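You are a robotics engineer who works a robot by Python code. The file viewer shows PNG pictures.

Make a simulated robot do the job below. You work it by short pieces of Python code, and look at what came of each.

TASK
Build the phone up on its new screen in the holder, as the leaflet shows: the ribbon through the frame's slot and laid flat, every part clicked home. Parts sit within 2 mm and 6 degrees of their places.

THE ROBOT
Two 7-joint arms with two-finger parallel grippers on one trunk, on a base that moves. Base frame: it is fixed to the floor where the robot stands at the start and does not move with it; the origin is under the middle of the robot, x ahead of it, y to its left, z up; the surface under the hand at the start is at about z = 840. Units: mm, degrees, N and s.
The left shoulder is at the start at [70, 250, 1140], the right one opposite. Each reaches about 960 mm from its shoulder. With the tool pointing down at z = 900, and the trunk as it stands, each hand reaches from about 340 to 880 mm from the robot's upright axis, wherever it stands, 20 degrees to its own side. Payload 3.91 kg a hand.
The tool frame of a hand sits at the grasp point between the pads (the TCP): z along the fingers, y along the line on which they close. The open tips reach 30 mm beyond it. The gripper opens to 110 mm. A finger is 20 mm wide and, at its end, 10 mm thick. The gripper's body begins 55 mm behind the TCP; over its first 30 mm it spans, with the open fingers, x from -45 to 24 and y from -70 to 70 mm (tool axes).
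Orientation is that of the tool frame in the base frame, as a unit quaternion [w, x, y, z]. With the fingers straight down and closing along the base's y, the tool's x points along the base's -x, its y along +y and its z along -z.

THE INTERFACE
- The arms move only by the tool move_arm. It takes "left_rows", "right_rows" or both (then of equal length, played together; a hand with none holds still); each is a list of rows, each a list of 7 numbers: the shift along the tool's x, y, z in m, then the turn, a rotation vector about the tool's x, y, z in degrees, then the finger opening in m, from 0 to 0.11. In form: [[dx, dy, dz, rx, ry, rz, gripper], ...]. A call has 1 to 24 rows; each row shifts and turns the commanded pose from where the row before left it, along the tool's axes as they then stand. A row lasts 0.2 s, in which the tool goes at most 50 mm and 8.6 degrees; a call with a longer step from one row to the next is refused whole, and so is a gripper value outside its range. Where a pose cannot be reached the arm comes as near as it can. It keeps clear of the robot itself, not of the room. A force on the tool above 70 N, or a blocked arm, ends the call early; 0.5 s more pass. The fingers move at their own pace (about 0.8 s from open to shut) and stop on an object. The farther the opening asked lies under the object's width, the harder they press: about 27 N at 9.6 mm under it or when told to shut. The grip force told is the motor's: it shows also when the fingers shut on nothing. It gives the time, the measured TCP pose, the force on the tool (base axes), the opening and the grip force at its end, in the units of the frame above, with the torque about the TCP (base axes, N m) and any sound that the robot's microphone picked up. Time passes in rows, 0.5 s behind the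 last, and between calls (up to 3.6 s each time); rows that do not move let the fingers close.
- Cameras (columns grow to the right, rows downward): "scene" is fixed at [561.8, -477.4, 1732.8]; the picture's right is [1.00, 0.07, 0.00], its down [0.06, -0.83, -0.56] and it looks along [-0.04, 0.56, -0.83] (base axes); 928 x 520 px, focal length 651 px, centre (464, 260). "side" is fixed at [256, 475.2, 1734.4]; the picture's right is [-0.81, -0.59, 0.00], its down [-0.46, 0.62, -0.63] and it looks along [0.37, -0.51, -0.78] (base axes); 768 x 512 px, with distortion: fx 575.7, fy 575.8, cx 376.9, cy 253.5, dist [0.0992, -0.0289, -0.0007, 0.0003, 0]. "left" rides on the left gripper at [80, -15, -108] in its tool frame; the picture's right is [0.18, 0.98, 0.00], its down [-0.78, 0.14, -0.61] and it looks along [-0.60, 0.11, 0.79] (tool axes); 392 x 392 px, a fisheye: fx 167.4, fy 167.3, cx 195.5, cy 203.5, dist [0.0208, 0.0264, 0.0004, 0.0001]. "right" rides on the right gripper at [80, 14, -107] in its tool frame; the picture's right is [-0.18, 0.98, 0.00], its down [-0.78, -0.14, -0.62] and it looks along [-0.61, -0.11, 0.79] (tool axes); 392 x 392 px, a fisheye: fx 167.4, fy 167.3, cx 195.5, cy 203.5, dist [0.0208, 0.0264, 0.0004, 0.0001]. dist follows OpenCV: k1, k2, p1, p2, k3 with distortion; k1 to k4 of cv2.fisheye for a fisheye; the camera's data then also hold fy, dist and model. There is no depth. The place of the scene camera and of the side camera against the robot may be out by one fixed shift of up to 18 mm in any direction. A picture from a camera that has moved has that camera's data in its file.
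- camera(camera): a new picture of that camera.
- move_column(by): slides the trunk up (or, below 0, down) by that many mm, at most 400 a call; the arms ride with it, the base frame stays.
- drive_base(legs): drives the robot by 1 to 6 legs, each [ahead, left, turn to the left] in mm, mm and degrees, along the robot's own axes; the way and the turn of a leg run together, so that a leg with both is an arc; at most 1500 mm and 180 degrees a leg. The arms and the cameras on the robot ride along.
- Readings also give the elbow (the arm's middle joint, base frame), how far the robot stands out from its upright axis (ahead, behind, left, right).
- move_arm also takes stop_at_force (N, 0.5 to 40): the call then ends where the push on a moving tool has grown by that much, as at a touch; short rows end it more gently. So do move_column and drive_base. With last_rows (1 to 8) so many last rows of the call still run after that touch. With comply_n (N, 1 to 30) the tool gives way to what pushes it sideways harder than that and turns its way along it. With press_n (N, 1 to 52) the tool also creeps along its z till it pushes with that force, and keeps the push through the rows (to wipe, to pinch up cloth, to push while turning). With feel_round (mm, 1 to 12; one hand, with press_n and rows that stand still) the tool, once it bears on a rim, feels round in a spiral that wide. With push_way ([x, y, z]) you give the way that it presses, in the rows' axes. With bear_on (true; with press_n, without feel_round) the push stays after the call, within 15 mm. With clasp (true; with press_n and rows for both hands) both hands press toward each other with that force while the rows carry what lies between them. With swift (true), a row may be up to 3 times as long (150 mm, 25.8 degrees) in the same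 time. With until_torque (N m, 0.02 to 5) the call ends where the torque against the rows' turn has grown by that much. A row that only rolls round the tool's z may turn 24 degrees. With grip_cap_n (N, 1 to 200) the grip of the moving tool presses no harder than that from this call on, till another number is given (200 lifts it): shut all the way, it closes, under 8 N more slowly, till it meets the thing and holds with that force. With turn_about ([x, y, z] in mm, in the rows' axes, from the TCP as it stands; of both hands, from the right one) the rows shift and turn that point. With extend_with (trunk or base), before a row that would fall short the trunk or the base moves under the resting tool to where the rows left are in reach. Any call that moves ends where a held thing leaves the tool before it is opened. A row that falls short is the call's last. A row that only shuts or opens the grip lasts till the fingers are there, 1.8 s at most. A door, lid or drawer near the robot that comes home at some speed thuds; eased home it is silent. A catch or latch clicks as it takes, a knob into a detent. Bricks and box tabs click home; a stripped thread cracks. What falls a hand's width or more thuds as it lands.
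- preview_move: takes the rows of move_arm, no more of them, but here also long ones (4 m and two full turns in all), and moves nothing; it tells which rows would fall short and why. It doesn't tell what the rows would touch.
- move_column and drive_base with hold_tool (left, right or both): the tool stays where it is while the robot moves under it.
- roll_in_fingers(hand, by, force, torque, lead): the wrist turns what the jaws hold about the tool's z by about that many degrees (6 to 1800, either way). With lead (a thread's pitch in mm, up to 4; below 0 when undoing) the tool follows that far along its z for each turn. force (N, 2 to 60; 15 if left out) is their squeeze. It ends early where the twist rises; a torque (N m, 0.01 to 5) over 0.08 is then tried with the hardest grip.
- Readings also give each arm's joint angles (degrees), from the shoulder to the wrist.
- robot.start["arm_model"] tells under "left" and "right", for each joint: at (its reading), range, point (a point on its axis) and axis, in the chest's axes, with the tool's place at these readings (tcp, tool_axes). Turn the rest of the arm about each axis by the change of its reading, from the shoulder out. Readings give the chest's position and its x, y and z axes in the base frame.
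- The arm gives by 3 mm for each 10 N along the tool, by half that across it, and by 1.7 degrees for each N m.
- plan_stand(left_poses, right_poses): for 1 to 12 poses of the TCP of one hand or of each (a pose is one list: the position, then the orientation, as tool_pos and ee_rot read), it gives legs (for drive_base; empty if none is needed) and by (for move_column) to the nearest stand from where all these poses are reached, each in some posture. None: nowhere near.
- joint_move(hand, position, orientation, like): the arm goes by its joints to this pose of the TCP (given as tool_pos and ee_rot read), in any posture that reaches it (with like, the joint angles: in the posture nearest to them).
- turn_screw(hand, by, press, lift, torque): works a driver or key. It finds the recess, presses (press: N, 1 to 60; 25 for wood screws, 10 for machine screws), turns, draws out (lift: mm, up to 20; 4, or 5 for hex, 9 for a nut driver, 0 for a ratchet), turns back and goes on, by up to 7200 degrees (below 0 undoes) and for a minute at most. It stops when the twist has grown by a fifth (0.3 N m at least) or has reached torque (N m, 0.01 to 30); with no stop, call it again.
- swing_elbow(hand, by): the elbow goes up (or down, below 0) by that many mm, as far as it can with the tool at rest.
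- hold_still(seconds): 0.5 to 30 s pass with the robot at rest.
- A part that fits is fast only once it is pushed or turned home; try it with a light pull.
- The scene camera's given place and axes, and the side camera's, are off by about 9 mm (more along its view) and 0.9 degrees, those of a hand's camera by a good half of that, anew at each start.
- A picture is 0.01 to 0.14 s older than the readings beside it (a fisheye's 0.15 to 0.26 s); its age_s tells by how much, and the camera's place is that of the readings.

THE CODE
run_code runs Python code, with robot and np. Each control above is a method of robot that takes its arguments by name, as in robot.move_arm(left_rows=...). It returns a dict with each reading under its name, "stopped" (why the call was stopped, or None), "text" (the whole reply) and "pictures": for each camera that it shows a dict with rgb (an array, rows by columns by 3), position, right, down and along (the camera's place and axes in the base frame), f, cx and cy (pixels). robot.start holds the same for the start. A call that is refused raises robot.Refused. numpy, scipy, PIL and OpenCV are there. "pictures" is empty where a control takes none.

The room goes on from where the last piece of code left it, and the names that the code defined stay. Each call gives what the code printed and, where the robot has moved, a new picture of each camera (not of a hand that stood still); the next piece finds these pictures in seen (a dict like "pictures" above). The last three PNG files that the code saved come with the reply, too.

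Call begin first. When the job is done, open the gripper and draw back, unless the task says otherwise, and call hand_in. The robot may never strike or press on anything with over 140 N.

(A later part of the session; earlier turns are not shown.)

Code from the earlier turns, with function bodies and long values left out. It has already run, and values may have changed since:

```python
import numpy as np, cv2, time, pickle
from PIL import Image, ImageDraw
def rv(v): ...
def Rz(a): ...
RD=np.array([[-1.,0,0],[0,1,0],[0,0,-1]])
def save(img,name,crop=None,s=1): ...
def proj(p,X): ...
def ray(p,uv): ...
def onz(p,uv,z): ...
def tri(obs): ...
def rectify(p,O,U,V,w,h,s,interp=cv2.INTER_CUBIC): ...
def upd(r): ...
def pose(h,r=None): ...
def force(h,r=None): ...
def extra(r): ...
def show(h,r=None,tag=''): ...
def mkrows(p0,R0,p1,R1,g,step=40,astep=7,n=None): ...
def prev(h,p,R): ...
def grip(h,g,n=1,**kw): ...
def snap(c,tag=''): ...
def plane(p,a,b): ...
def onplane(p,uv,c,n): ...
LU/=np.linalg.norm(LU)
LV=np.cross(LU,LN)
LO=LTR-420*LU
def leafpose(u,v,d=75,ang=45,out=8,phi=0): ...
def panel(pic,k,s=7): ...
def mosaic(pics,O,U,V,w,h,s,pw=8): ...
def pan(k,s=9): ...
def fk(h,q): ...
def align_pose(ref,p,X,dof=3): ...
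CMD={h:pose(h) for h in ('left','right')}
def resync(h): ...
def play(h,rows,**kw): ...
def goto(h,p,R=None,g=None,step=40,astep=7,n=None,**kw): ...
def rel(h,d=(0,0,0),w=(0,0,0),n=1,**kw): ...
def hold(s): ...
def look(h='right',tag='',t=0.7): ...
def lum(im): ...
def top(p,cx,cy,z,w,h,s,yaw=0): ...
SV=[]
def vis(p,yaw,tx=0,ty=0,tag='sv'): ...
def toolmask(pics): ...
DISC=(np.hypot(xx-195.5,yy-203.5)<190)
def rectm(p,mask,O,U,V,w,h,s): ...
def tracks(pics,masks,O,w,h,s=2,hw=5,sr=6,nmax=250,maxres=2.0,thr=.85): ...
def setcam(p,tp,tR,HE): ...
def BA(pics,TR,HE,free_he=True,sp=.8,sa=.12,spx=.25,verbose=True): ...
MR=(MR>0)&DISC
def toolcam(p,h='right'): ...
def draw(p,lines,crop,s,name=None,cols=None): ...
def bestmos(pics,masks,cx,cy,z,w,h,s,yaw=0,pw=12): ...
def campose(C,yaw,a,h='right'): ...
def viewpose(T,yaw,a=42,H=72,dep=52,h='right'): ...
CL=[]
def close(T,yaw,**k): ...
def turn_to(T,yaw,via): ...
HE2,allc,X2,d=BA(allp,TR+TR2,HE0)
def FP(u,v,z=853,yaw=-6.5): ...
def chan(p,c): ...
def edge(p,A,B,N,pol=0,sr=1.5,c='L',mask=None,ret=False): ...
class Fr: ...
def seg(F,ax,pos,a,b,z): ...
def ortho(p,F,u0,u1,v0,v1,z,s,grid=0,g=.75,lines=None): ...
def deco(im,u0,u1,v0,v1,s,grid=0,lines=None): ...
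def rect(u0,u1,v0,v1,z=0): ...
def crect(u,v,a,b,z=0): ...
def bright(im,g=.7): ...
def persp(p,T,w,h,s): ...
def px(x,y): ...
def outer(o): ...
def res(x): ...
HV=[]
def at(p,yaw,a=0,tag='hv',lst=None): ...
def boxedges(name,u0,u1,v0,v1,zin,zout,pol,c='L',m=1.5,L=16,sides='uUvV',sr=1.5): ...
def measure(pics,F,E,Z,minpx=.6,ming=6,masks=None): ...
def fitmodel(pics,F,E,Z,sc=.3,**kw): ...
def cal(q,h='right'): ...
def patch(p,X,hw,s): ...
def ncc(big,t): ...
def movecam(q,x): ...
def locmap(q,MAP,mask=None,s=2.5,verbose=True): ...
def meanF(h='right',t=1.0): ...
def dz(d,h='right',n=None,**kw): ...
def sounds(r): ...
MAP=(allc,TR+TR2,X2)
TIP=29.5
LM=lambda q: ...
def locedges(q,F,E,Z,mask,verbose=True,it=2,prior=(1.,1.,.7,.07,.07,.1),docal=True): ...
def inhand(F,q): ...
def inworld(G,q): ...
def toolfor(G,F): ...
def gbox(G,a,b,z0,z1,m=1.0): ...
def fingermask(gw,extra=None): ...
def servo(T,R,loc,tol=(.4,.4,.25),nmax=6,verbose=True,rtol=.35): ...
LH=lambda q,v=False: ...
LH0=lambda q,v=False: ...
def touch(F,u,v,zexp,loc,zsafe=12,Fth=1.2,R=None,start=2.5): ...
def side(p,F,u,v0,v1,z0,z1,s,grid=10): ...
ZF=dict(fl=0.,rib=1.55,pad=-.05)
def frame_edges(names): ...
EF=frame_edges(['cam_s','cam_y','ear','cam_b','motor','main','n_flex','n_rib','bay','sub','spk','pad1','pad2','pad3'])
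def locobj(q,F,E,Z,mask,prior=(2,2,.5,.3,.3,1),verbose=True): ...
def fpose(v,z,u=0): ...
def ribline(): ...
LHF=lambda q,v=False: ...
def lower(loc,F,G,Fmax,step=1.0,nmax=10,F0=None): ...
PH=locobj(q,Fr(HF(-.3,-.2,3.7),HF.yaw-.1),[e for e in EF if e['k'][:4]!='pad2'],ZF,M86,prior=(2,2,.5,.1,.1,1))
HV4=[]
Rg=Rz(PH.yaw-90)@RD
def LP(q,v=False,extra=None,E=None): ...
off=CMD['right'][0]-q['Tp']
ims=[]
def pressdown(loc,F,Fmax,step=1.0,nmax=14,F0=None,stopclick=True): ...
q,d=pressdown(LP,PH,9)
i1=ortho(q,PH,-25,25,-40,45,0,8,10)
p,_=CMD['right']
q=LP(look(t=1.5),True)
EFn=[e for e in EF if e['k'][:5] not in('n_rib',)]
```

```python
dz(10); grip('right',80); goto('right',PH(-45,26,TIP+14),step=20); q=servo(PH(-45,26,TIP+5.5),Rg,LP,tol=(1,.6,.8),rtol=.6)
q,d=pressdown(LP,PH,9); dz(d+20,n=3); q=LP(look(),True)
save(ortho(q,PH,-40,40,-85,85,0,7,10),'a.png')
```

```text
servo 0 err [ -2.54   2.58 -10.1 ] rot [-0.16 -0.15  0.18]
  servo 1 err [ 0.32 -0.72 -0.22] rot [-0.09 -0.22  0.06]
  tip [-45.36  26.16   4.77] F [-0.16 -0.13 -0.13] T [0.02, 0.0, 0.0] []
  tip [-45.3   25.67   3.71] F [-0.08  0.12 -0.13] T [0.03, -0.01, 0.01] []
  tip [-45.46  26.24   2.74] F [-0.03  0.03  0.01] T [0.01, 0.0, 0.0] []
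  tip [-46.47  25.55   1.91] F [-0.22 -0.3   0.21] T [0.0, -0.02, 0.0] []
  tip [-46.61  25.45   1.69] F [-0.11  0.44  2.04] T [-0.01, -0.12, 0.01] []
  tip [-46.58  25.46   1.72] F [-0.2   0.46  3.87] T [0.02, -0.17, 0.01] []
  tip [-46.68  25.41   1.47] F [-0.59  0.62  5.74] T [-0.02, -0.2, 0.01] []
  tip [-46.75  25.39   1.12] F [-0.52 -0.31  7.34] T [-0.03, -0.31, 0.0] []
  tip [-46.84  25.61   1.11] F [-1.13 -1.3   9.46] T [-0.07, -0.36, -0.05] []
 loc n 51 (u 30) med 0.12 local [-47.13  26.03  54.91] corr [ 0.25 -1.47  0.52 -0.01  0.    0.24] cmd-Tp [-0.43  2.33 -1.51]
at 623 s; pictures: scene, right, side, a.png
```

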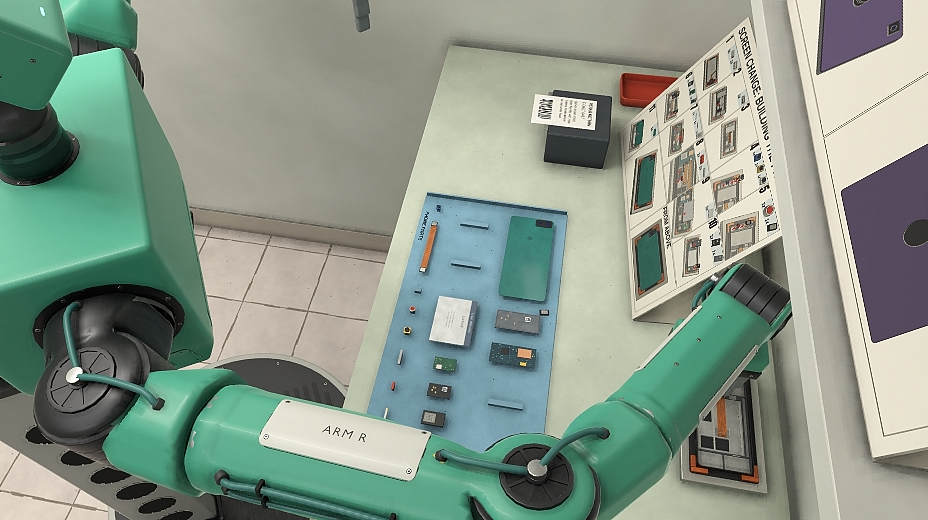

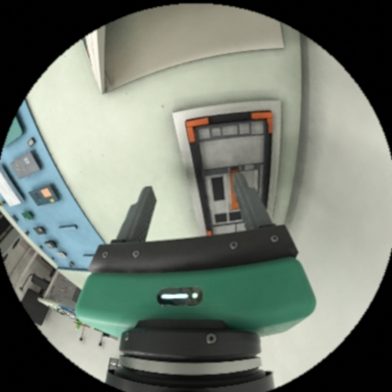

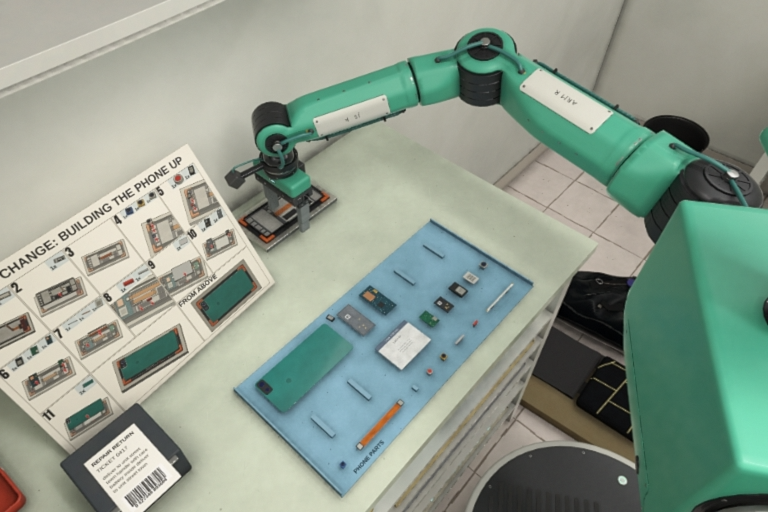

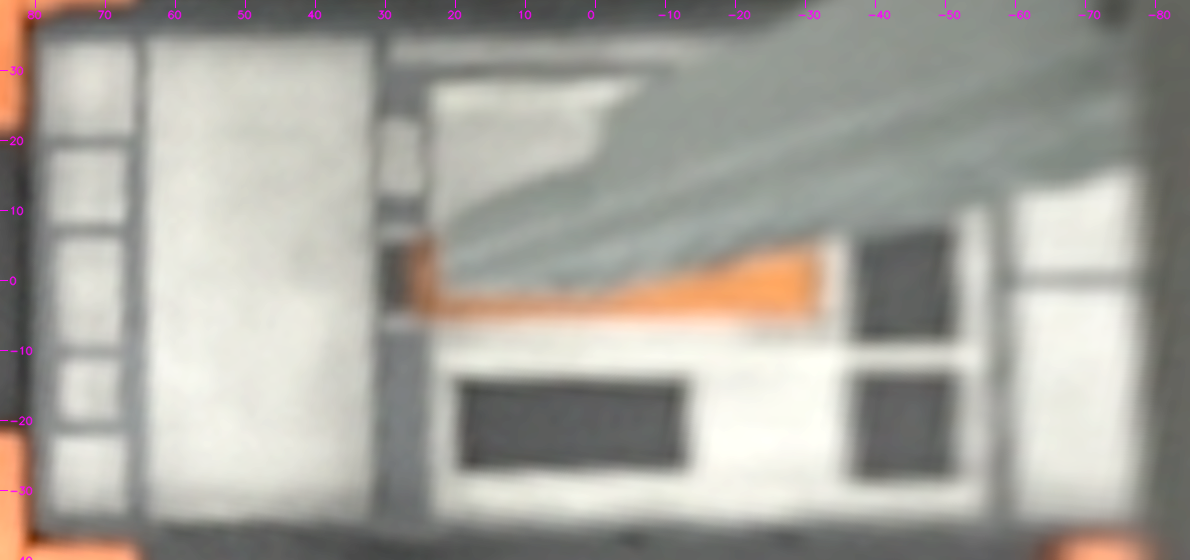

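```python
goto('right',PH(-60,0,120),g=110); goto('right',[680,-120,990],Rz(-96)@RD)
n1=len(CL); turn_to([510,-150,853],-96,[-96])
for T_ in ([505,-150,853],[505,-200,853],[520,-90,853],[625,-30,853]): close(T_,-96)
turn_to([560,-60,853],-186,[-96,-140,-186])
for T_ in ([505,-215,853],[505,-160,853],[515,-90,853],[455,-70,853],[440,-165,853],[615,-20,853],[650,45,853],[620,130,853]): close(T_,-186)
turn_to([600,-20,853],-6,[-186,-140,-96,-50,-6])
for T_ in ([625,-30,853],[630,30,853],[668,48,853],[650,200,853],[535,-55,853]): close(T_,-6)
turn_to([600,-20,853],-6,[-6]); show('right')
new=[locmap(q_,MAP,mask=MR,verbose=False) for q_ in CL[24:]]
CLc=allc[31:]+new; print(len(CLc))
def mp(x,y): return np.array([540+150-y/2.8,280-x/2.8])
PT={'cam_b':(98,554,855),'cam_y':(783,633,855.7),'cam_s':(1394,513,856),'motor':(675,621,855.9),'ear':(646,55,847.3),'spk':(1169,488,856),'sub':(928,460,852.6),'main':(870,181,852.6),'shield':(1279,500,853.4),
    'cov_s':(1048,476,853),'cov_b':(708,166,852.8),'vol':(910,648,855.4),'pow':(1040,662,854.5),'coax':(1255,687,853.4),'flex':(334,582,852),'batt':(726,448,855.7),'back':(361,125,853)}
PF={k:Fr([*mp(x,y),z],-6.5) for k,(x,y,z) in PT.items()}
def bestviews(X,n=3,pics=None,minsep=50):
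    c=[]
    for i,p in enumerate(pics or CLc):
        uv=proj(p,X).round().astype(int)
        if uv.min()<12 or uv.max()>380 or not MR[uv[1]-10:uv[1]+10,uv[0]-10:uv[0]+10].all(): continue
        d=p['position']-X; c.append((np.linalg.norm(d),i,np.degrees(np.arctan2(d[1],d[0]))))
    c.sort(); out=[]
    for d,i,a in c:
        if all(abs((a-b+180)%360-180)>minsep for _,b in out): out.append((i,a))
    return [i for i,_ in out[:n]]
rows=[]
for k in ('cam_b','cam_y','cam_s','motor','ear'):
    ims=[ortho(CLc[i],PF[k],-11,11,-11,11,0,12,5) for i in bestviews(PF[k].o,3)]; ims+=[bright(persp(CLc[i],PF[k](0,0,-3),22,22,12)) for i in bestviews(PF[k].o,3)]
    while len(ims)<6: ims.append(ims[0]*0)
    rows.append(np.hstack(ims))
save(np.vstack(rows),'a.png')
```

```text
right p [631.4 -41.3 931.1] rot [ -1.51 -29.69  -6.15] F [-0.4  0.9  0.1] w 109.8 g 0.0 |  right joints allow a turn about the tool's z of: [260.0, -120.0]
locmap: few points 1
44
at 676 s; pictures: scene, right, side, a.png
```

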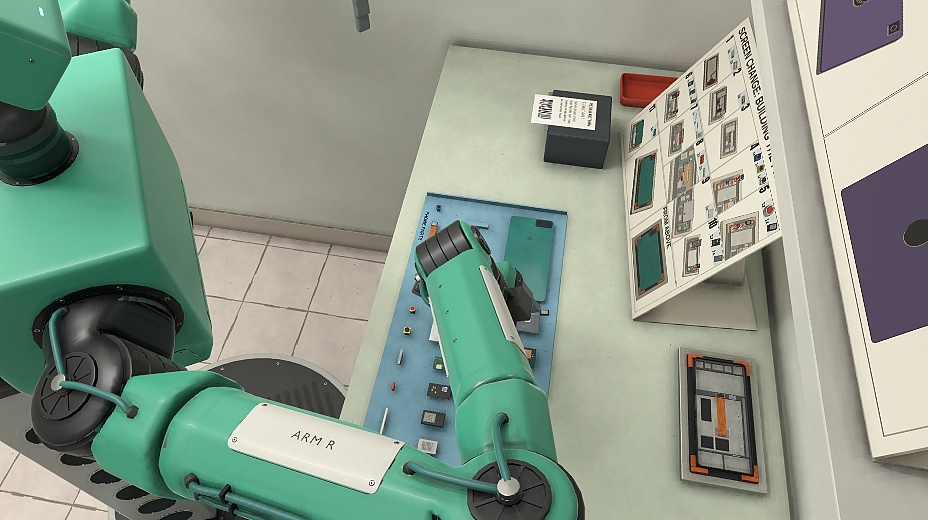

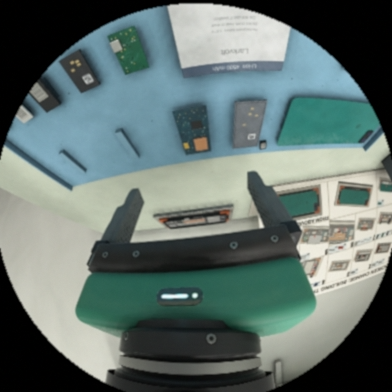

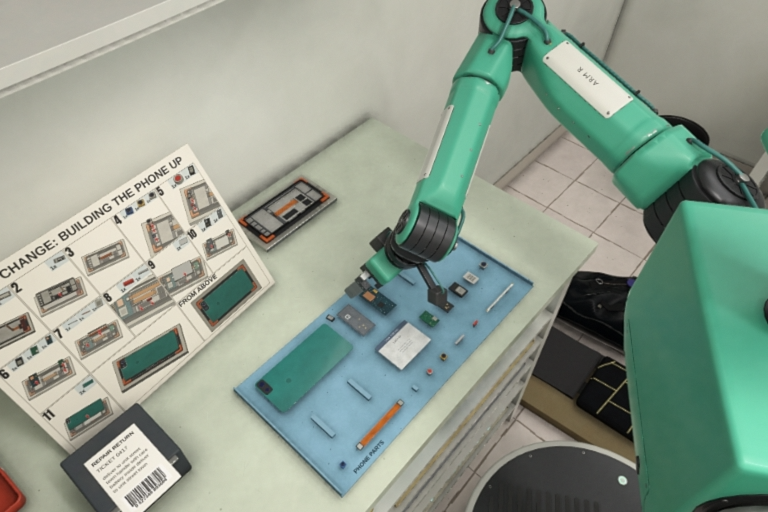

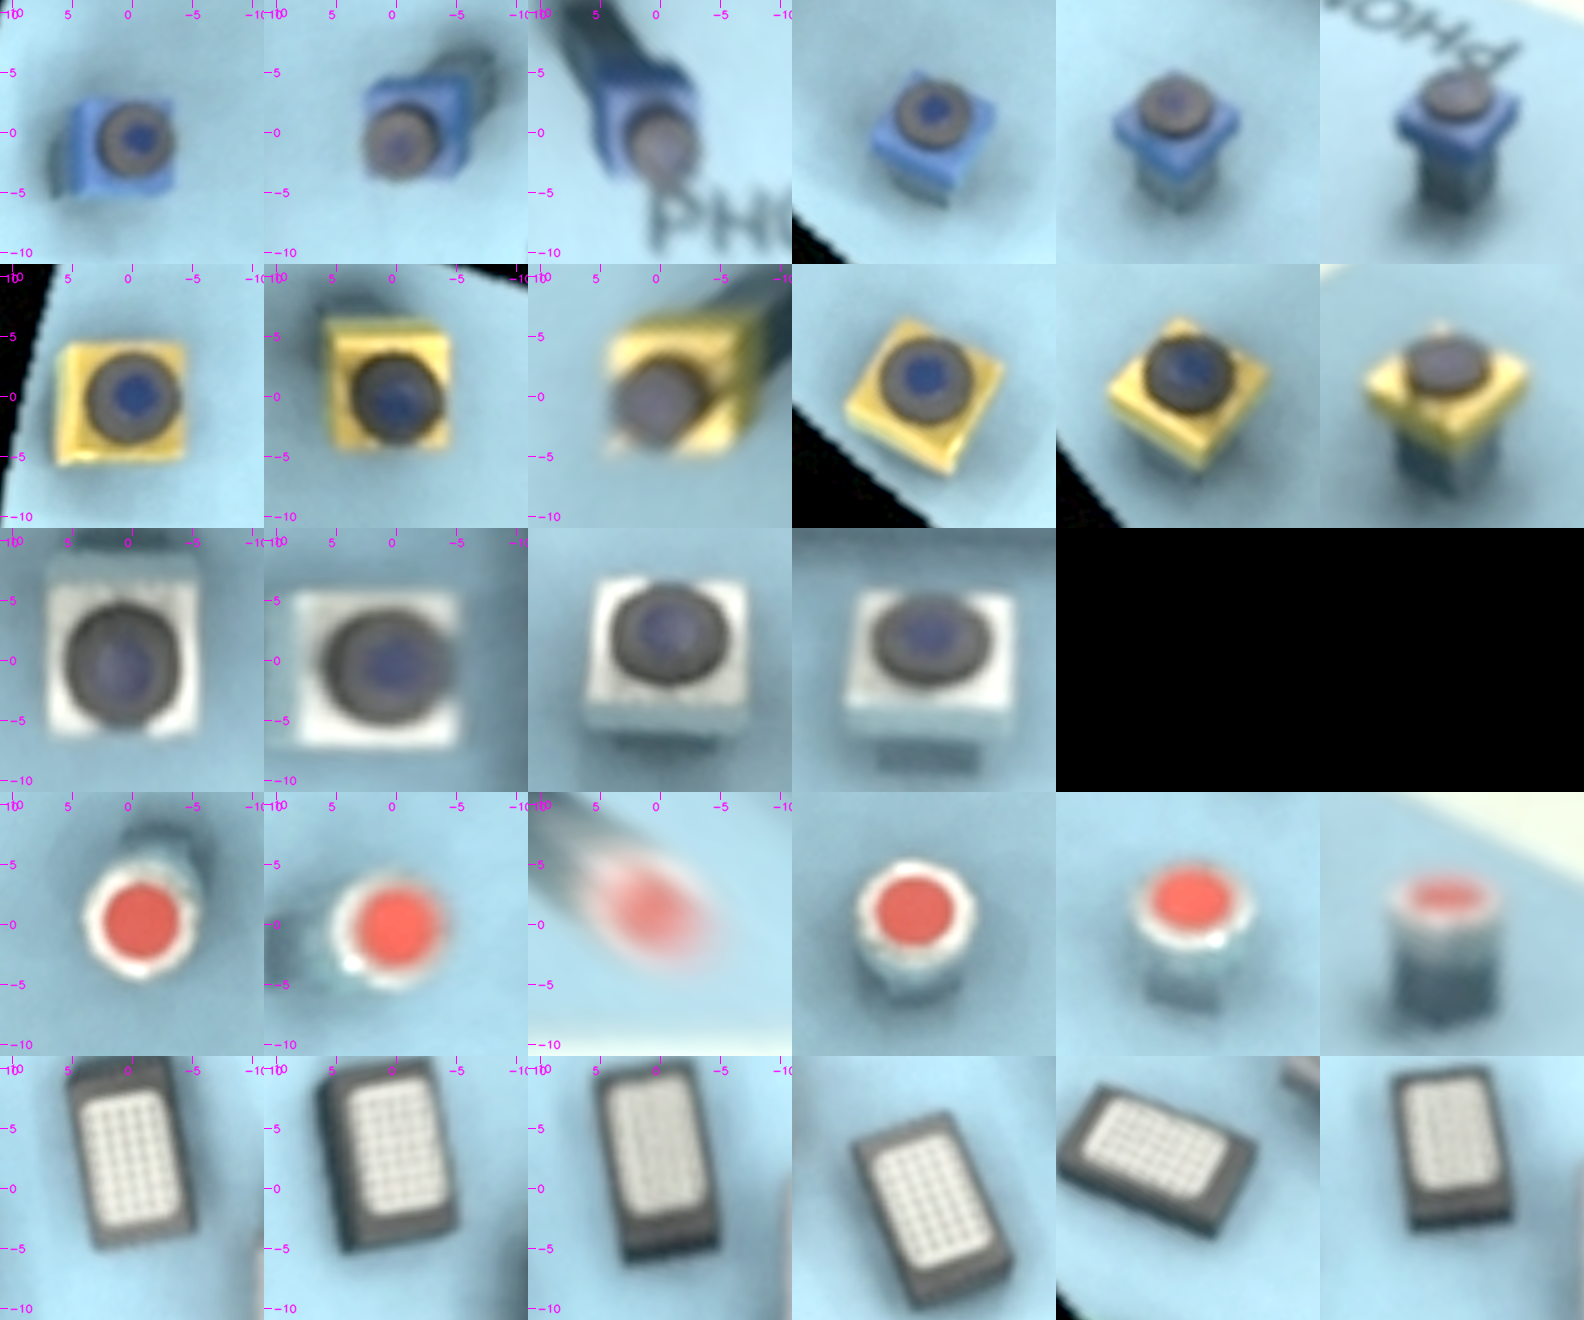

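```python
src = r'''
from scipy.ndimage import gaussian_filter
SS_=4
def cast(o,d,prims):
    """o (3,), d (n,3) in object frame -> face id, depth"""
    n=len(d); fid=np.full(n,-1); T=np.full(n,np.inf); k=0
    with np.errstate(all='ignore'):
        inv=1/d
        for p in prims:
            if p[0]=='box':
                _,cu,cv,su,sv,z0,z1=p; lo=np.array([cu-su/2,cv-sv/2,z0]); hi=np.array([cu+su/2,cv+sv/2,z1])
                a=(lo-o)*inv; b=(hi-o)*inv; tn=np.minimum(a,b); tf=np.maximum(a,b); ax=tn.argmax(1); t=tn.max(1); hit=(t<tf.min(1))&(t>0)&(t<T)
                fid[hit]=k+ax[hit]; T[hit]=t[hit]; k+=3
            elif p[0] in('cyl','disc'):
                cu,cv,D=p[1:4]; z1=p[-1]; t=(z1-o[2])*inv[:,2]; hit=((o[0]+t*d[:,0]-cu)**2+(o[1]+t*d[:,1]-cv)**2<D*D/4)&(t<T+1e-6)
                fid[hit]=k; T[hit]=t[hit]; k+=1
                if p[0]=='cyl':
                    z0=p[4]; A=d[:,0]**2+d[:,1]**2; B=(o[0]-cu)*d[:,0]+(o[1]-cv)*d[:,1]; C=(o[0]-cu)**2+(o[1]-cv)**2-D*D/4
                    t=(-B-np.sqrt(B*B-A*C))/A; z=o[2]+t*d[:,2]; hit=(z>z0)&(z<z1)&(t<T); fid[hit]=k; T[hit]=t[hit]; k+=1
            elif p[0]=='dec':
                _,cu,cv,su,sv,z1=p; t=(z1-o[2])*inv[:,2]; hit=(abs(o[0]+t*d[:,0]-cu)<su/2)&(abs(o[1]+t*d[:,1]-cv)<sv/2)&(t<T+1e-6); fid[hit]=k; T[hit]=t[hit]; k+=1
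    return fid,T,k
class View:
    def __init__(s,q,F,ext,margin=3.5,mask=None,static=None,ss=4):
        a,b,z0,z1=ext; P_=F(np.array([(x*a/2,y*b/2,z) for x in np.linspace(-1,1,5) for y in np.linspace(-1,1,5) for z in(z0,z1)])); uv=proj(q,P_)
        x0,y0=np.maximum(np.floor(uv.min(0)-margin-2),0).astype(int); x1,y1=np.minimum(np.ceil(uv.max(0)+margin+3),392).astype(int); s.box=(x0,y0,x1,y1); s.q=q; s.ss=ss
        h,w=y1-y0,x1-x0; s.h,s.w=h,w; rs=np.random.RandomState(0)
        gx,gy=np.meshgrid(x0-.5+(np.arange(w*ss)+.5)/ss,y0-.5+(np.arange(h*ss)+.5)/ss); j=(rs.rand(2,h*ss,w*ss)-.5)/ss
        s.d=ray(q,np.stack([gx+j[0],gy+j[1]],-1).reshape(-1,2))
        m=np.zeros((392,392),np.uint8); cv2.fillConvexPoly(m,cv2.convexHull(np.round(uv).astype(np.int32)),1); k=int(margin); m=cv2.dilate(m,cv2.getStructuringElement(2,(2*k+1,2*k+1)))>0
        s.m=(m&(DISC if mask is None else mask))[y0:y1,x0:x1]; s.I=q['rgb'][y0:y1,x0:x1].astype(float)
        yy_,xx_=np.mgrid[:h,:w]; s.xy=np.stack([xx_/w*2-1,yy_/h*2-1],-1); s.st=None
        if static is not None:
            Fs,pr=static; s.st=cast(Fs.inv(q['position']),s.d@Fs.R,pr)
    def res(s,F,prims,sig=.62,img=False):
        fid,T,k=cast(F.inv(s.q['position']),s.d@F.R,prims)
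        if s.st is not None:
            f2,T2,k2=s.st; u=T2<T; fid=np.where(u,f2+k,fid); k+=k2
        ss=s.ss; pix=getattr(s,'pix',None)
        if pix is None: yy_,xx_=np.mgrid[:s.h*ss,:s.w*ss]; pix=s.pix=((yy_//ss)*s.w+xx_//ss).ravel()
        C=np.bincount((fid+1)*s.h*s.w+pix,minlength=(k+1)*s.h*s.w).reshape(k+1,s.h,s.w)/ss**2
        C=gaussian_filter(C,(0,sig,sig),mode='nearest'); big=C.reshape(k+1,-1)[:,s.m.ravel()].sum(1)>25
        x,y=s.xy[...,0],s.xy[...,1]
        B=np.concatenate([C,C*x,C*y,C[:1]*x*x,C[:1]*y*y,C[:1]*x*y]); A=B[:,s.m].T; I=s.I[s.m]; mu=I.mean(0)
        lam=np.r_[np.full(k+1,.02),np.full(2*k+5,.3)]
        c=np.linalg.solve(A.T@A+np.diag(lam),A.T@(I-mu)); r=A@c+mu-I
        if img: out=s.I*0; out[s.m]=r+I; return out
        return r.ravel()
def fitr(views,model,x0,names,fixed=(),prior=None,sig=.62,it=10,verbose=True,fs=8):
    """model(par dict)->(F,prims)"""
    par=dict(zip(names,x0)); free=[n for n in names if n not in fixed]; prior=prior or {}
    st={n:(1.0 if n=='yaw' else .7 if n in('rx','ry') else .15) for n in free}; p0=dict(par)
    f=lambda p:np.concatenate([v.res(*model(p),sig=sig) for v in views])
    for i in range(it):
        r=f(par); w=1/np.sqrt(1+(r/fs)**2); sc=2 if i<2 else 1
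        J=np.stack([(f({**par,n:par[n]+st[n]*sc})-f({**par,n:par[n]-st[n]*sc}))/(2*st[n]*sc) for n in free],1)
        pw=np.array([(30/prior.get(n,10 if n=='yaw' else 3))**2 for n in free]); H=J.T@(J*w[:,None])+np.diag(pw)
        dx=-np.linalg.solve(H,J.T@(w*r)+pw*np.array([par[n]-p0[n] for n in free])); dx/=max(1,np.max(np.abs(dx)/np.array([st[n]*5 for n in free])))
        for n,d in zip(free,dx): par[n]+=d
        if np.max(np.abs(dx)/np.array([st[n] for n in free]))<.06: break
    r=f(par)
    if verbose: print(' fit rms %.1f'%r.std(),{n:round(float(par[n]),2) for n in free})
    return par
def cmpimg(views,F,prims,H=150):
    out=[]
    for v in views:
        a=np.vstack([v.I,v.res(F,prims,img=True)]).clip(0,255).astype(np.uint8); s=H/v.h; out.append(cv2.resize(a,(int(v.w*s),2*H),interpolation=cv2.INTER_NEAREST))
    return np.hstack(out)
def stack(ims,W=None):
    W=W or max(i.shape[1] for i in ims); return np.vstack([np.pad(i,((0,0),(0,max(0,W-i.shape[1])),(0,0)))[:,:W] for i in ims])
'''
open('h9.py','w').write(src); exec(src)
ZP=851.5
SHAPE={}
def cam_shape(p): return [('box',0,0,p['a'],p['a'],0,p['h']),('cyl',0,0,p['D'],p['h'],p['H']),('disc',0,0,p['D']*.45,p['H'])]
def motor_shape(p): return [('cyl',0,0,p['a'],0,p['H']),('disc',0,0,p['D'],p['H'])]
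def ear_shape(p): return [('box',0,0,p['a'],p['b'],0,p['H']),('dec',0,0,p['ga'],p['gb'],p['H'])]
PAR={}
def fitpart(k,shape,init,ext,fixed=(),n=4,ped=True,z0=ZP,minsep=35,prior=None):
    F=Fr([*PF[k].o[:2],z0],PF[k].yaw)
    def model(p):
        Fm=Fr(F(p['u'],p['v'],p['z']),F.yaw+p['yaw']); return Fm,shape(p)+([('box',0,0,p['pa'],p['pb'],-6.8,0)] if ped else [])
    d=dict(u=0,v=0,z=0,yaw=0); d.update(init); F_=model(d)[0]
    vs=[View(CLc[i],F_,ext,mask=MR,ss=3) for i in bestviews(F.o,n,minsep=minsep)]
    p=fitr(vs,model,list(d.values()),list(d),fixed,prior={'z':.3,**(prior or {})},it=14); Fm,pr=model(p); PAR[k]=p; SHAPE[k]=shape; PF[k]=Fm; print(k,Fm)
    return cmpimg(vs,Fm,pr,H=110)
t=time.time(); ims=[]
ims.append(fitpart('cam_b',cam_shape,dict(u=-.8,a=7.6,h=2.4,D=6,H=3.6,pa=4.5,pb=4.5),(9,9,-1,4)))
ims.append(fitpart('cam_y',cam_shape,dict(a=9.6,h=3,D=7.5,H=4.4,pa=6,pb=6),(11,11,-1,5)))
ims.append(fitpart('cam_s',cam_shape,dict(v=.5,a=12.6,h=3.5,D=9.6,H=4.8,pa=8,pb=8),(14,14,-1,5)))
ims.append(fitpart('motor',motor_shape,dict(v=-.4,a=9.6,D=6.3,H=4.2,pa=6,pb=6),(11,11,-1,5),fixed=('yaw',),n=2))
ims.append(fitpart('ear',ear_shape,dict(u=3,yaw=9,a=14.5,b=8.5,H=3.2,ga=11,gb=6.5),(15,9,0,4),ped=False,z0=844.7))
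print(time.time()-t)
save(stack([np.hstack(ims[:3]),np.hstack(ims[3:])]),'a.png')
```

```text
fit rms 7.2 {'u': -0.99, 'v': -0.2, 'z': -0.47, 'yaw': 1.1, 'a': 7.38, 'h': 2.92, 'D': 6.02, 'H': 4.6, 'pa': 5.02, 'pb': 5.35}
cam_b Fr([491.14 244.92 851.03] yaw -5.40)
 fit rms 7.7 {'u': -0.3, 'v': -0.1, 'z': -0.35, 'yaw': -0.0, 'a': 9.59, 'h': 3.47, 'D': 7.65, 'H': 4.98, 'pa': 6.94, 'pb': 6.62}
cam_y Fr([463.62   0.29 851.15] yaw -6.50)
 fit rms 6.2 {'u': -0.6, 'v': 0.72, 'z': -0.3, 'yaw': -0.17, 'a': 12.78, 'h': 3.78, 'D': 9.88, 'H': 5.36, 'pa': 9.18, 'pb': 8.75}
cam_s Fr([ 506.27 -217.07  851.2 ] yaw -6.67)
 fit rms 5.2 {'u': -0.38, 'v': -0.62, 'z': -0.05, 'a': 9.51, 'D': 6.49, 'H': 3.3, 'pa': 7.75, 'pb': 6.42}
motor Fr([467.77  38.35 851.45] yaw -6.50)
 fit rms 6.6 {'u': 2.97, 'v': 0.17, 'z': -0.58, 'yaw': 9.61, 'a': 14.5, 'b': 8.52, 'H': 3.9, 'ga': 10.41, 'gb': 6.58}
ear Fr([673.33  49.12 844.12] yaw 3.11)
33.10385990142822
at 676 s; pictures: a.png
```

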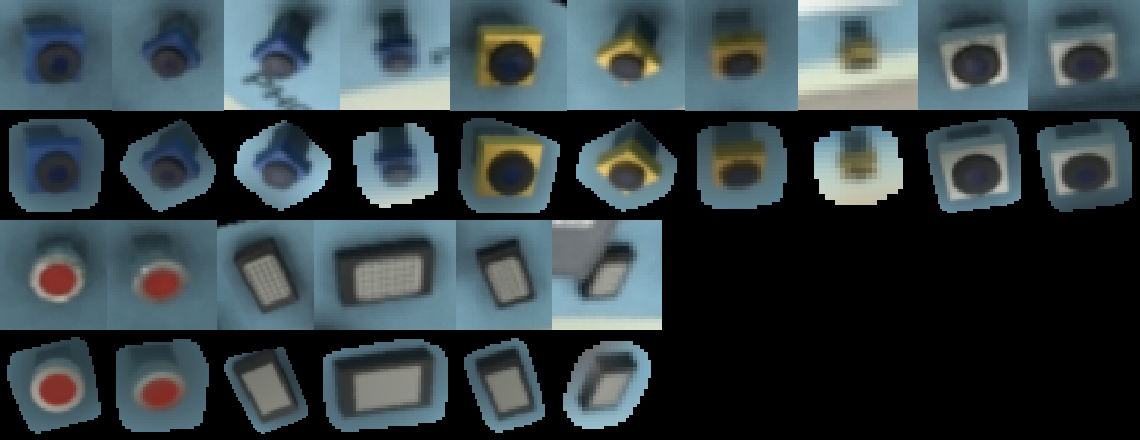

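```python
src = r'''
TIP=30.05
def fingers(gw): return [('box',0,s*(gw/2+5),20,10,-20,TIP) for s in(1,-1)]
def toolF(q): return Fr(q['Tp'],R=q['TR'])
def pick(k,yawrel,xoff,ztip,open_,cap=10,lift=14,tol=(.5,.5,.25),zs=70,yoff=0):
    """part centre ends at tool x=xoff; tips ztip above the part's bottom"""
    F=PF[k]; R=Rz(F.yaw+yawrel)@RD; T=F(0,0,ztip+TIP)-R@[xoff,yoff,0]
    p,_=CMD['right']
    if p[2]<T[2]+zs-1: goto('right',[p[0],p[1],T[2]+zs])
    goto('right',T+[0,0,zs],R,g=open_); goto('right',T+[0,0,12],step=20)
    q=LM(look()); goto('right',CMD['right'][0]+T+[0,0,5]-q['Tp'],step=5); q=LM(look()); e=T-q['Tp']; print('above',e)
    assert np.abs(e[:2]).max()<2.2
    goto('right',CMD['right'][0]+e,step=3); q=servo(T,R,LM,tol=tol,rtol=.6,nmax=7)
    r=grip('right',0,grip_cap_n=cap); q0=LM(look()); show('right'); G=inhand(F,q0); print('G',G.o,'tips above bottom',G.o[2]-TIP)
    dz(lift,n=3); q1=LM(look()); show('right'); return G,q0,q1
def fithand(q,G,k,ext,free=('u','v','z','yaw'),prior=None,show_=True,gw=None,bg=None):
    W=inworld(G,q); pr=SHAPE[k](PAR[k]); v=View(q,W,ext,static=(toolF(q),fingers(gw or q['gw']+.6)),margin=3)
    def model(p): return Fr(W(p['u'],p['v'],p['z']),R=W.R@rv([p['rx'],p['ry'],p['yaw']])),pr
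    names=['u','v','z','yaw','rx','ry']
    p=fitr([v],model,[0]*6,names,[n for n in names if n not in free],prior={'z':.12,'rx':3,'ry':3,**(prior or {})}); Wn=model(p)[0]
    return inhand(Wn,q),cmpimg([v],Wn,pr,H=200)
def wire(prims):
    L=[]
    for p in prims:
        if p[0]=='box': L+=[crect(*p[1:5],p[6]),crect(*p[1:5],p[5])]
        elif p[0]=='dec': L+=[crect(*p[1:5],p[5])]
        elif p[0] in('cyl','disc'):
            t=np.linspace(0,2*np.pi,17); L+=[np.stack([p[1]+p[3]/2*np.cos(t),p[2]+p[3]/2*np.sin(t),t*0+p[-1]],1)]
    return L
def zoom(q,X,r=22,s=10,lines=(),cols=None,g=.75):
    c=proj(q,X).round().astype(int); qq=dict(q); x0,y0,x1,y1=c[0]-r,c[1]-r,c[0]+r,c[1]+r
    qq['rgb']=(255*np.clip(q['rgb']/np.percentile(q['rgb'][y0:y1,x0:x1],99.5),0,1)**g).astype(np.uint8)
    return draw(qq,list(lines),(x0,y0,x1,y1),s,cols=cols)
'''
open('h10.py','w').write(src); exec(src)
PF['cam_b']=Fr([491.14,244.92,851.2],-6.4); PAR['cam_b'].update(h=2.75,H=4.4)
goto('right',[600,60,990],Rz(-50)@RD)
G,q0,q1=pick('cam_b',-90,4.5,1.35,16)
G0,i0=fithand(q0,G,'cam_b',(8,8,0,4.4)); G1,i1=fithand(q1,G,'cam_b',(8,8,0,4.4)); print(G0.o,G1.o)
W=inworld(G1,q1); save(np.hstack([zoom(q0,PF['cam_b'].o,20),zoom(q1,W.o,20),zoom(q1,W.o,20,lines=[W(l) for l in wire(SHAPE['cam_b'](PAR['cam_b']))]),i1]),'a.png')
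```

```text
locmap: few points 1
locmap: few points 0
above [ 1.25  0.67 -4.27]
locmap: few points 0
  servo 0 err [-1.75  0.87 -0.87] rot [-0.25 -0.07  0.41]
locmap: few points 0
  servo 1 err [ 0.1  -0.83  0.38] rot [-0.25 -0.07  0.41]
locmap: few points 0
  servo 2 err [0.15 0.42 0.38] rot [-0.25 -0.07  0.41]
locmap: few points 0
  servo 3 err [0.2  0.37 0.43] rot [-0.25 -0.07  0.41]
locmap: few points 0
  servo 4 err [-1.05  0.97 -1.72] rot [-0.25 -0.07  0.41]
locmap: few points 0
  servo 5 err [ 0.7  -0.53  1.28] rot [-0.25 -0.07  0.41]
locmap: few points 0
  servo 6 err [ 0.75  0.12 -0.57] rot [-0.25 -0.07  0.41]
locmap: few points 0
 right p [490.6 241.8 885.6] rot [ -0.     0.26 -96.65] F [ 0.7 -0.5 -0.5] w 7.2 g 14.5 |  
G [ 3.75  0.63 33.15] tips above bottom 3.101045222638053
locmap: few points 0
 right p [491.5 241.6 896.5] rot [ -0.     0.26 -96.65] F [-0.9 -0.2 -0.5] w 7.2 g 14.3 |  
 fit rms 4.1 {'u': -1.35, 'v': -0.07, 'z': -0.01, 'yaw': 1.15}
 fit rms 4.9 {'u': -0.86, 'v': -0.21, 'z': 0.01, 'yaw': -2.66}
[ 3.67 -0.72 33.16] [ 3.54 -0.23 33.14]
at 696 s; pictures: scene, right, side, a.png
```

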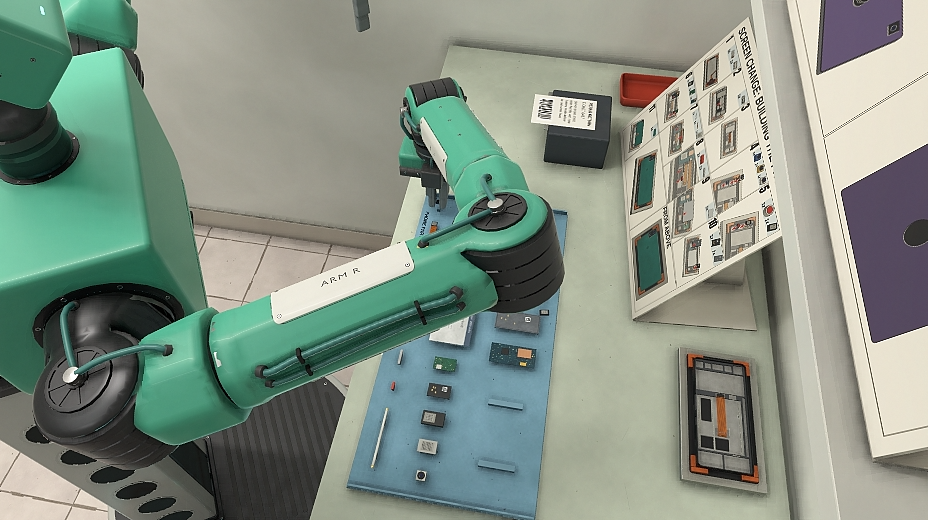

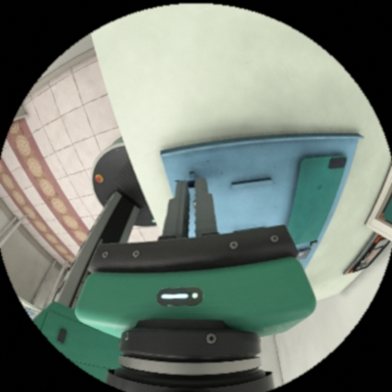

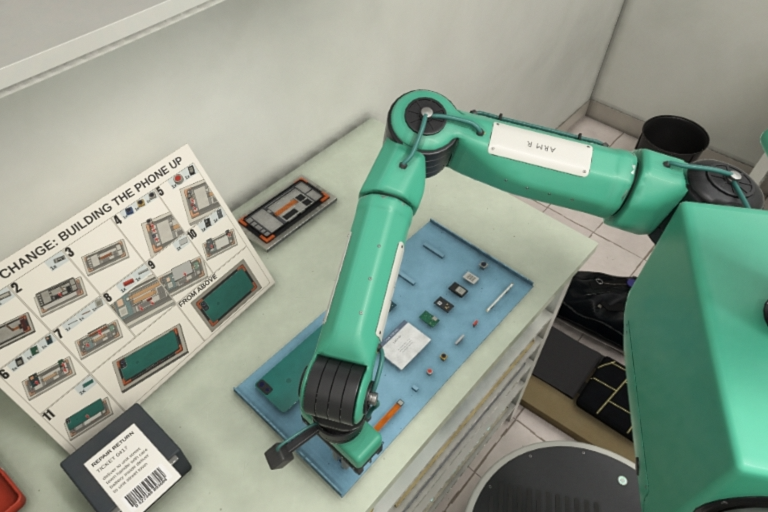

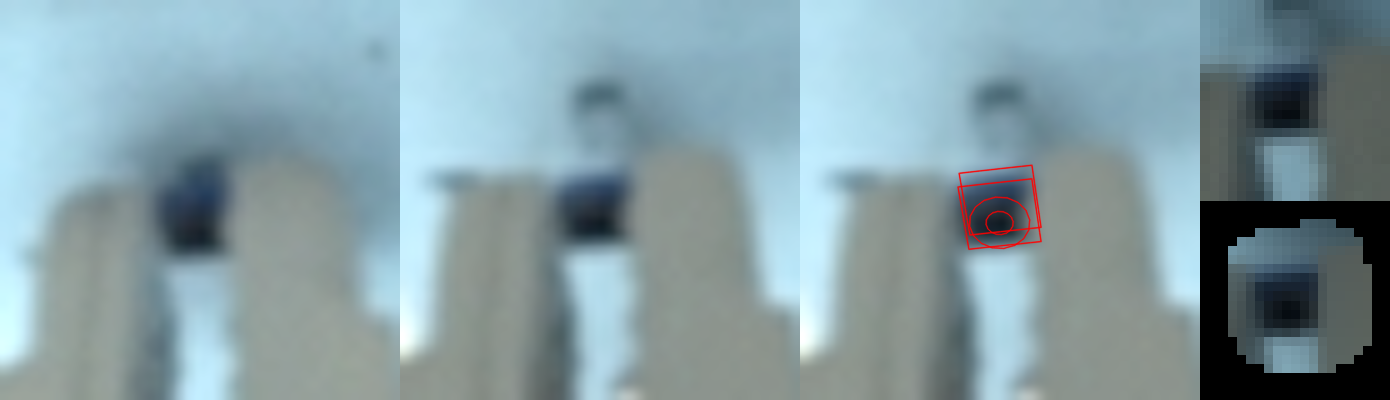

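```python
def carry(T,R,zs=945):
    p,_=CMD['right']
    if p[2]<zs-1: goto('right',[p[0],p[1],zs],step=20)
    T=np.array(T,float); p,_=CMD['right']; pre=PH(-150,-25,0); pre[2]=zs
    if (p[0]<760)!=(T[0]<760): goto('right',pre,R if p[0]<760 else None,step=30)
    goto('right',[T[0],T[1],zs],R,step=30)
    if T[2]<zs: goto('right',T,R,step=15)
G=Fr([G1.o[0],0,32.3],R=G.R)
Rg=Rz(PH.yaw-90)@RD
carry(PH(-15.85,46,TIP+14),Rg); show('right')
LPh=lambda q,v=False:LP(q,v,extra=[((-11,11),(-6,6),(20,35))])
q=touch(PH,-15.85,46,2.3,LPh,Fth=1.0)
zin=PH.inv(q['Tp'])[2]; G=Fr([G.o[0],0,zin],R=G.R)
Ga,ia=fithand(q,G,'cam_b',(8,8,0,4.4),prior={'yaw':1}); q2=LPh(look(),True); Gb,ib=fithand(q2,G,'cam_b',(8,8,0,4.4),prior={'yaw':1}); print(Ga.o,Gb.o)
W=inworld(Gb,q2); save(np.hstack([zoom(q,inworld(Ga,q).o,20),zoom(q2,W.o,20),zoom(q2,W.o,20,lines=[W(l) for l in wire(SHAPE['cam_b'](PAR['cam_b']))]),ia,ib]),'a.png')
```

```text
right p [912.  -60.6 902.4] rot [ -0.     0.39 -96.65] F [ 0.4  0.6 -0.3] w 7.2 g 14.2 |  right joints allow a turn about the tool's z of: [220.0, -130.0]
touch (-15.85, 46) tip [-16.49  47.15   1.29] F [ 0.13 -0.15  1.97] T [0.01, -0.03, -0.01] []
 fit rms 3.5 {'u': -0.61, 'v': 0.22, 'z': -0.0, 'yaw': -0.03}
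 loc n 34 (u 19) med 0.136 local [-16.62  45.7   42.62] corr [ 1.66 -0.76  0.4   0.   -0.01  0.14] cmd-Tp [-0.55  3.39 -2.95]
 fit rms 4.9 {'u': -0.38, 'v': 0.79, 'z': -0.01, 'yaw': 0.06}
[ 3.75 -0.61 31.35] [ 4.32 -0.38 31.36]
at 718 s; pictures: scene, right, side, a.png
```

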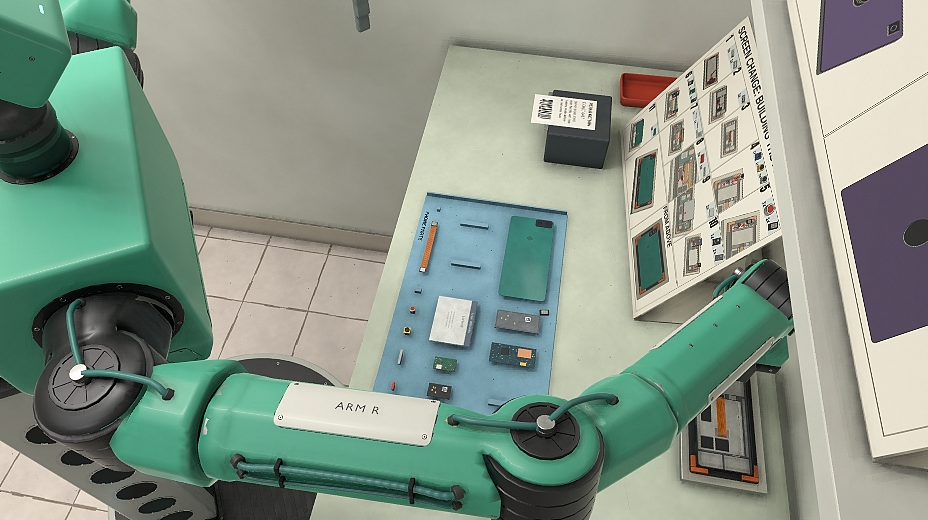

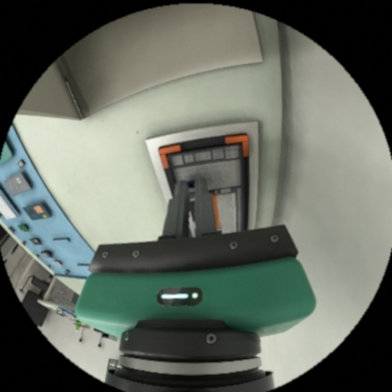

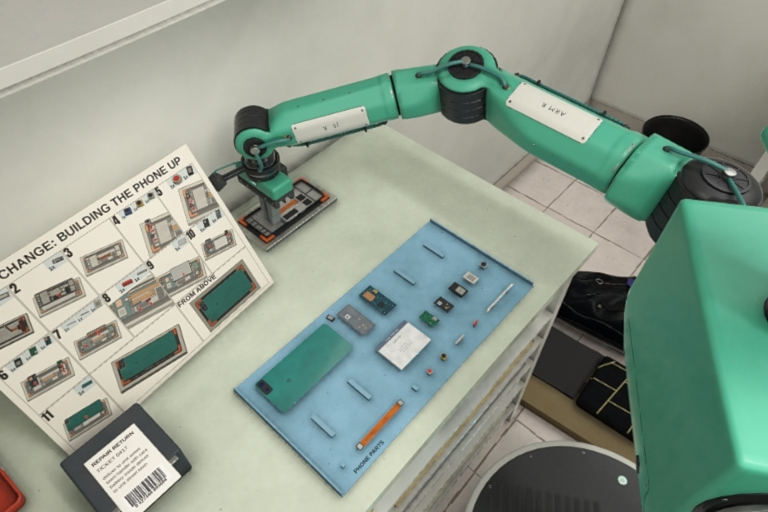

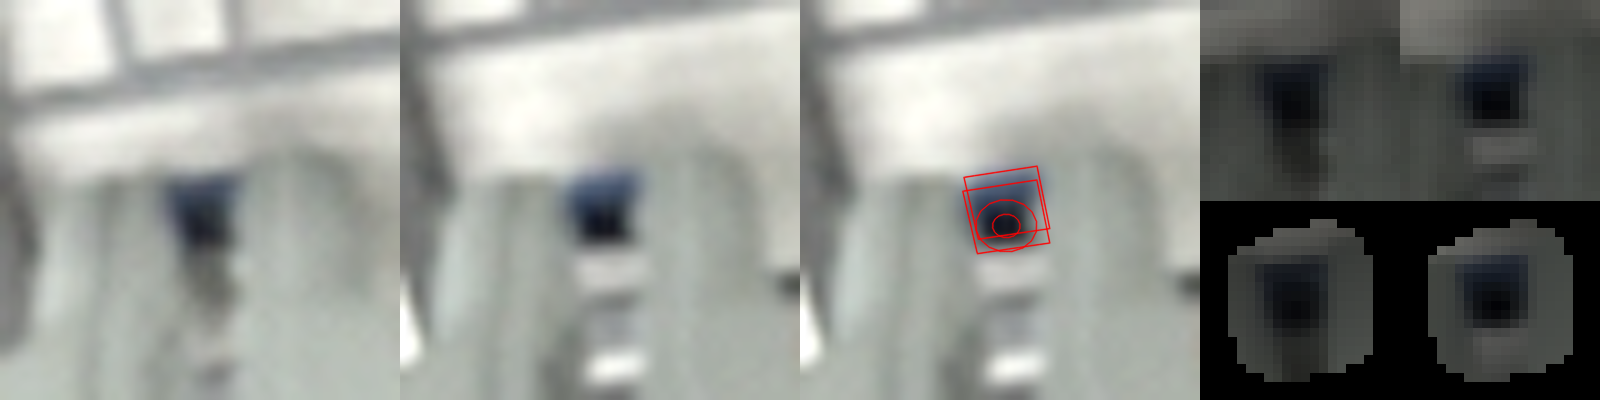

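```python
G=Fr([4.4,-.25,31.35],R=G.R)
qa,qb,qc=cal(SV[-1]),cal(HV4[2]),cal(HV[3])
cur=look(); qd=cal(cur)
edge_=np.array([LO+420*LU+300*LV,LO+420*LU]); print(edge_)
save(np.hstack([draw(q_,[edge_],(196,0,392,392),2) for q_ in (qa,qb,qc)]+[draw(qd,[edge_],(0,0,196,392),2)]),'a.png')
D=snap('side'); S=snap('scene')
Tl=toolF(qd)
ax=[Tl(np.array([(0,0,30),(0,0,-190)])),Tl(np.array([(80,14,-107)])),Tl(np.array([(0,0,-107),(120,14,-107)])),Tl(crect(-10,0,69,140,-55))]
save(np.hstack([draw(D,ax+[edge_],(190,90,340,250),5),draw(S,ax+[edge_],(680,220,830,380),5)]),'b.png')
```

```text
[[ 800.67   47.39  852.45]
 [ 952.02   40.8  1111.39]]
at 719 s; pictures: scene, side, a.png, b.png
```

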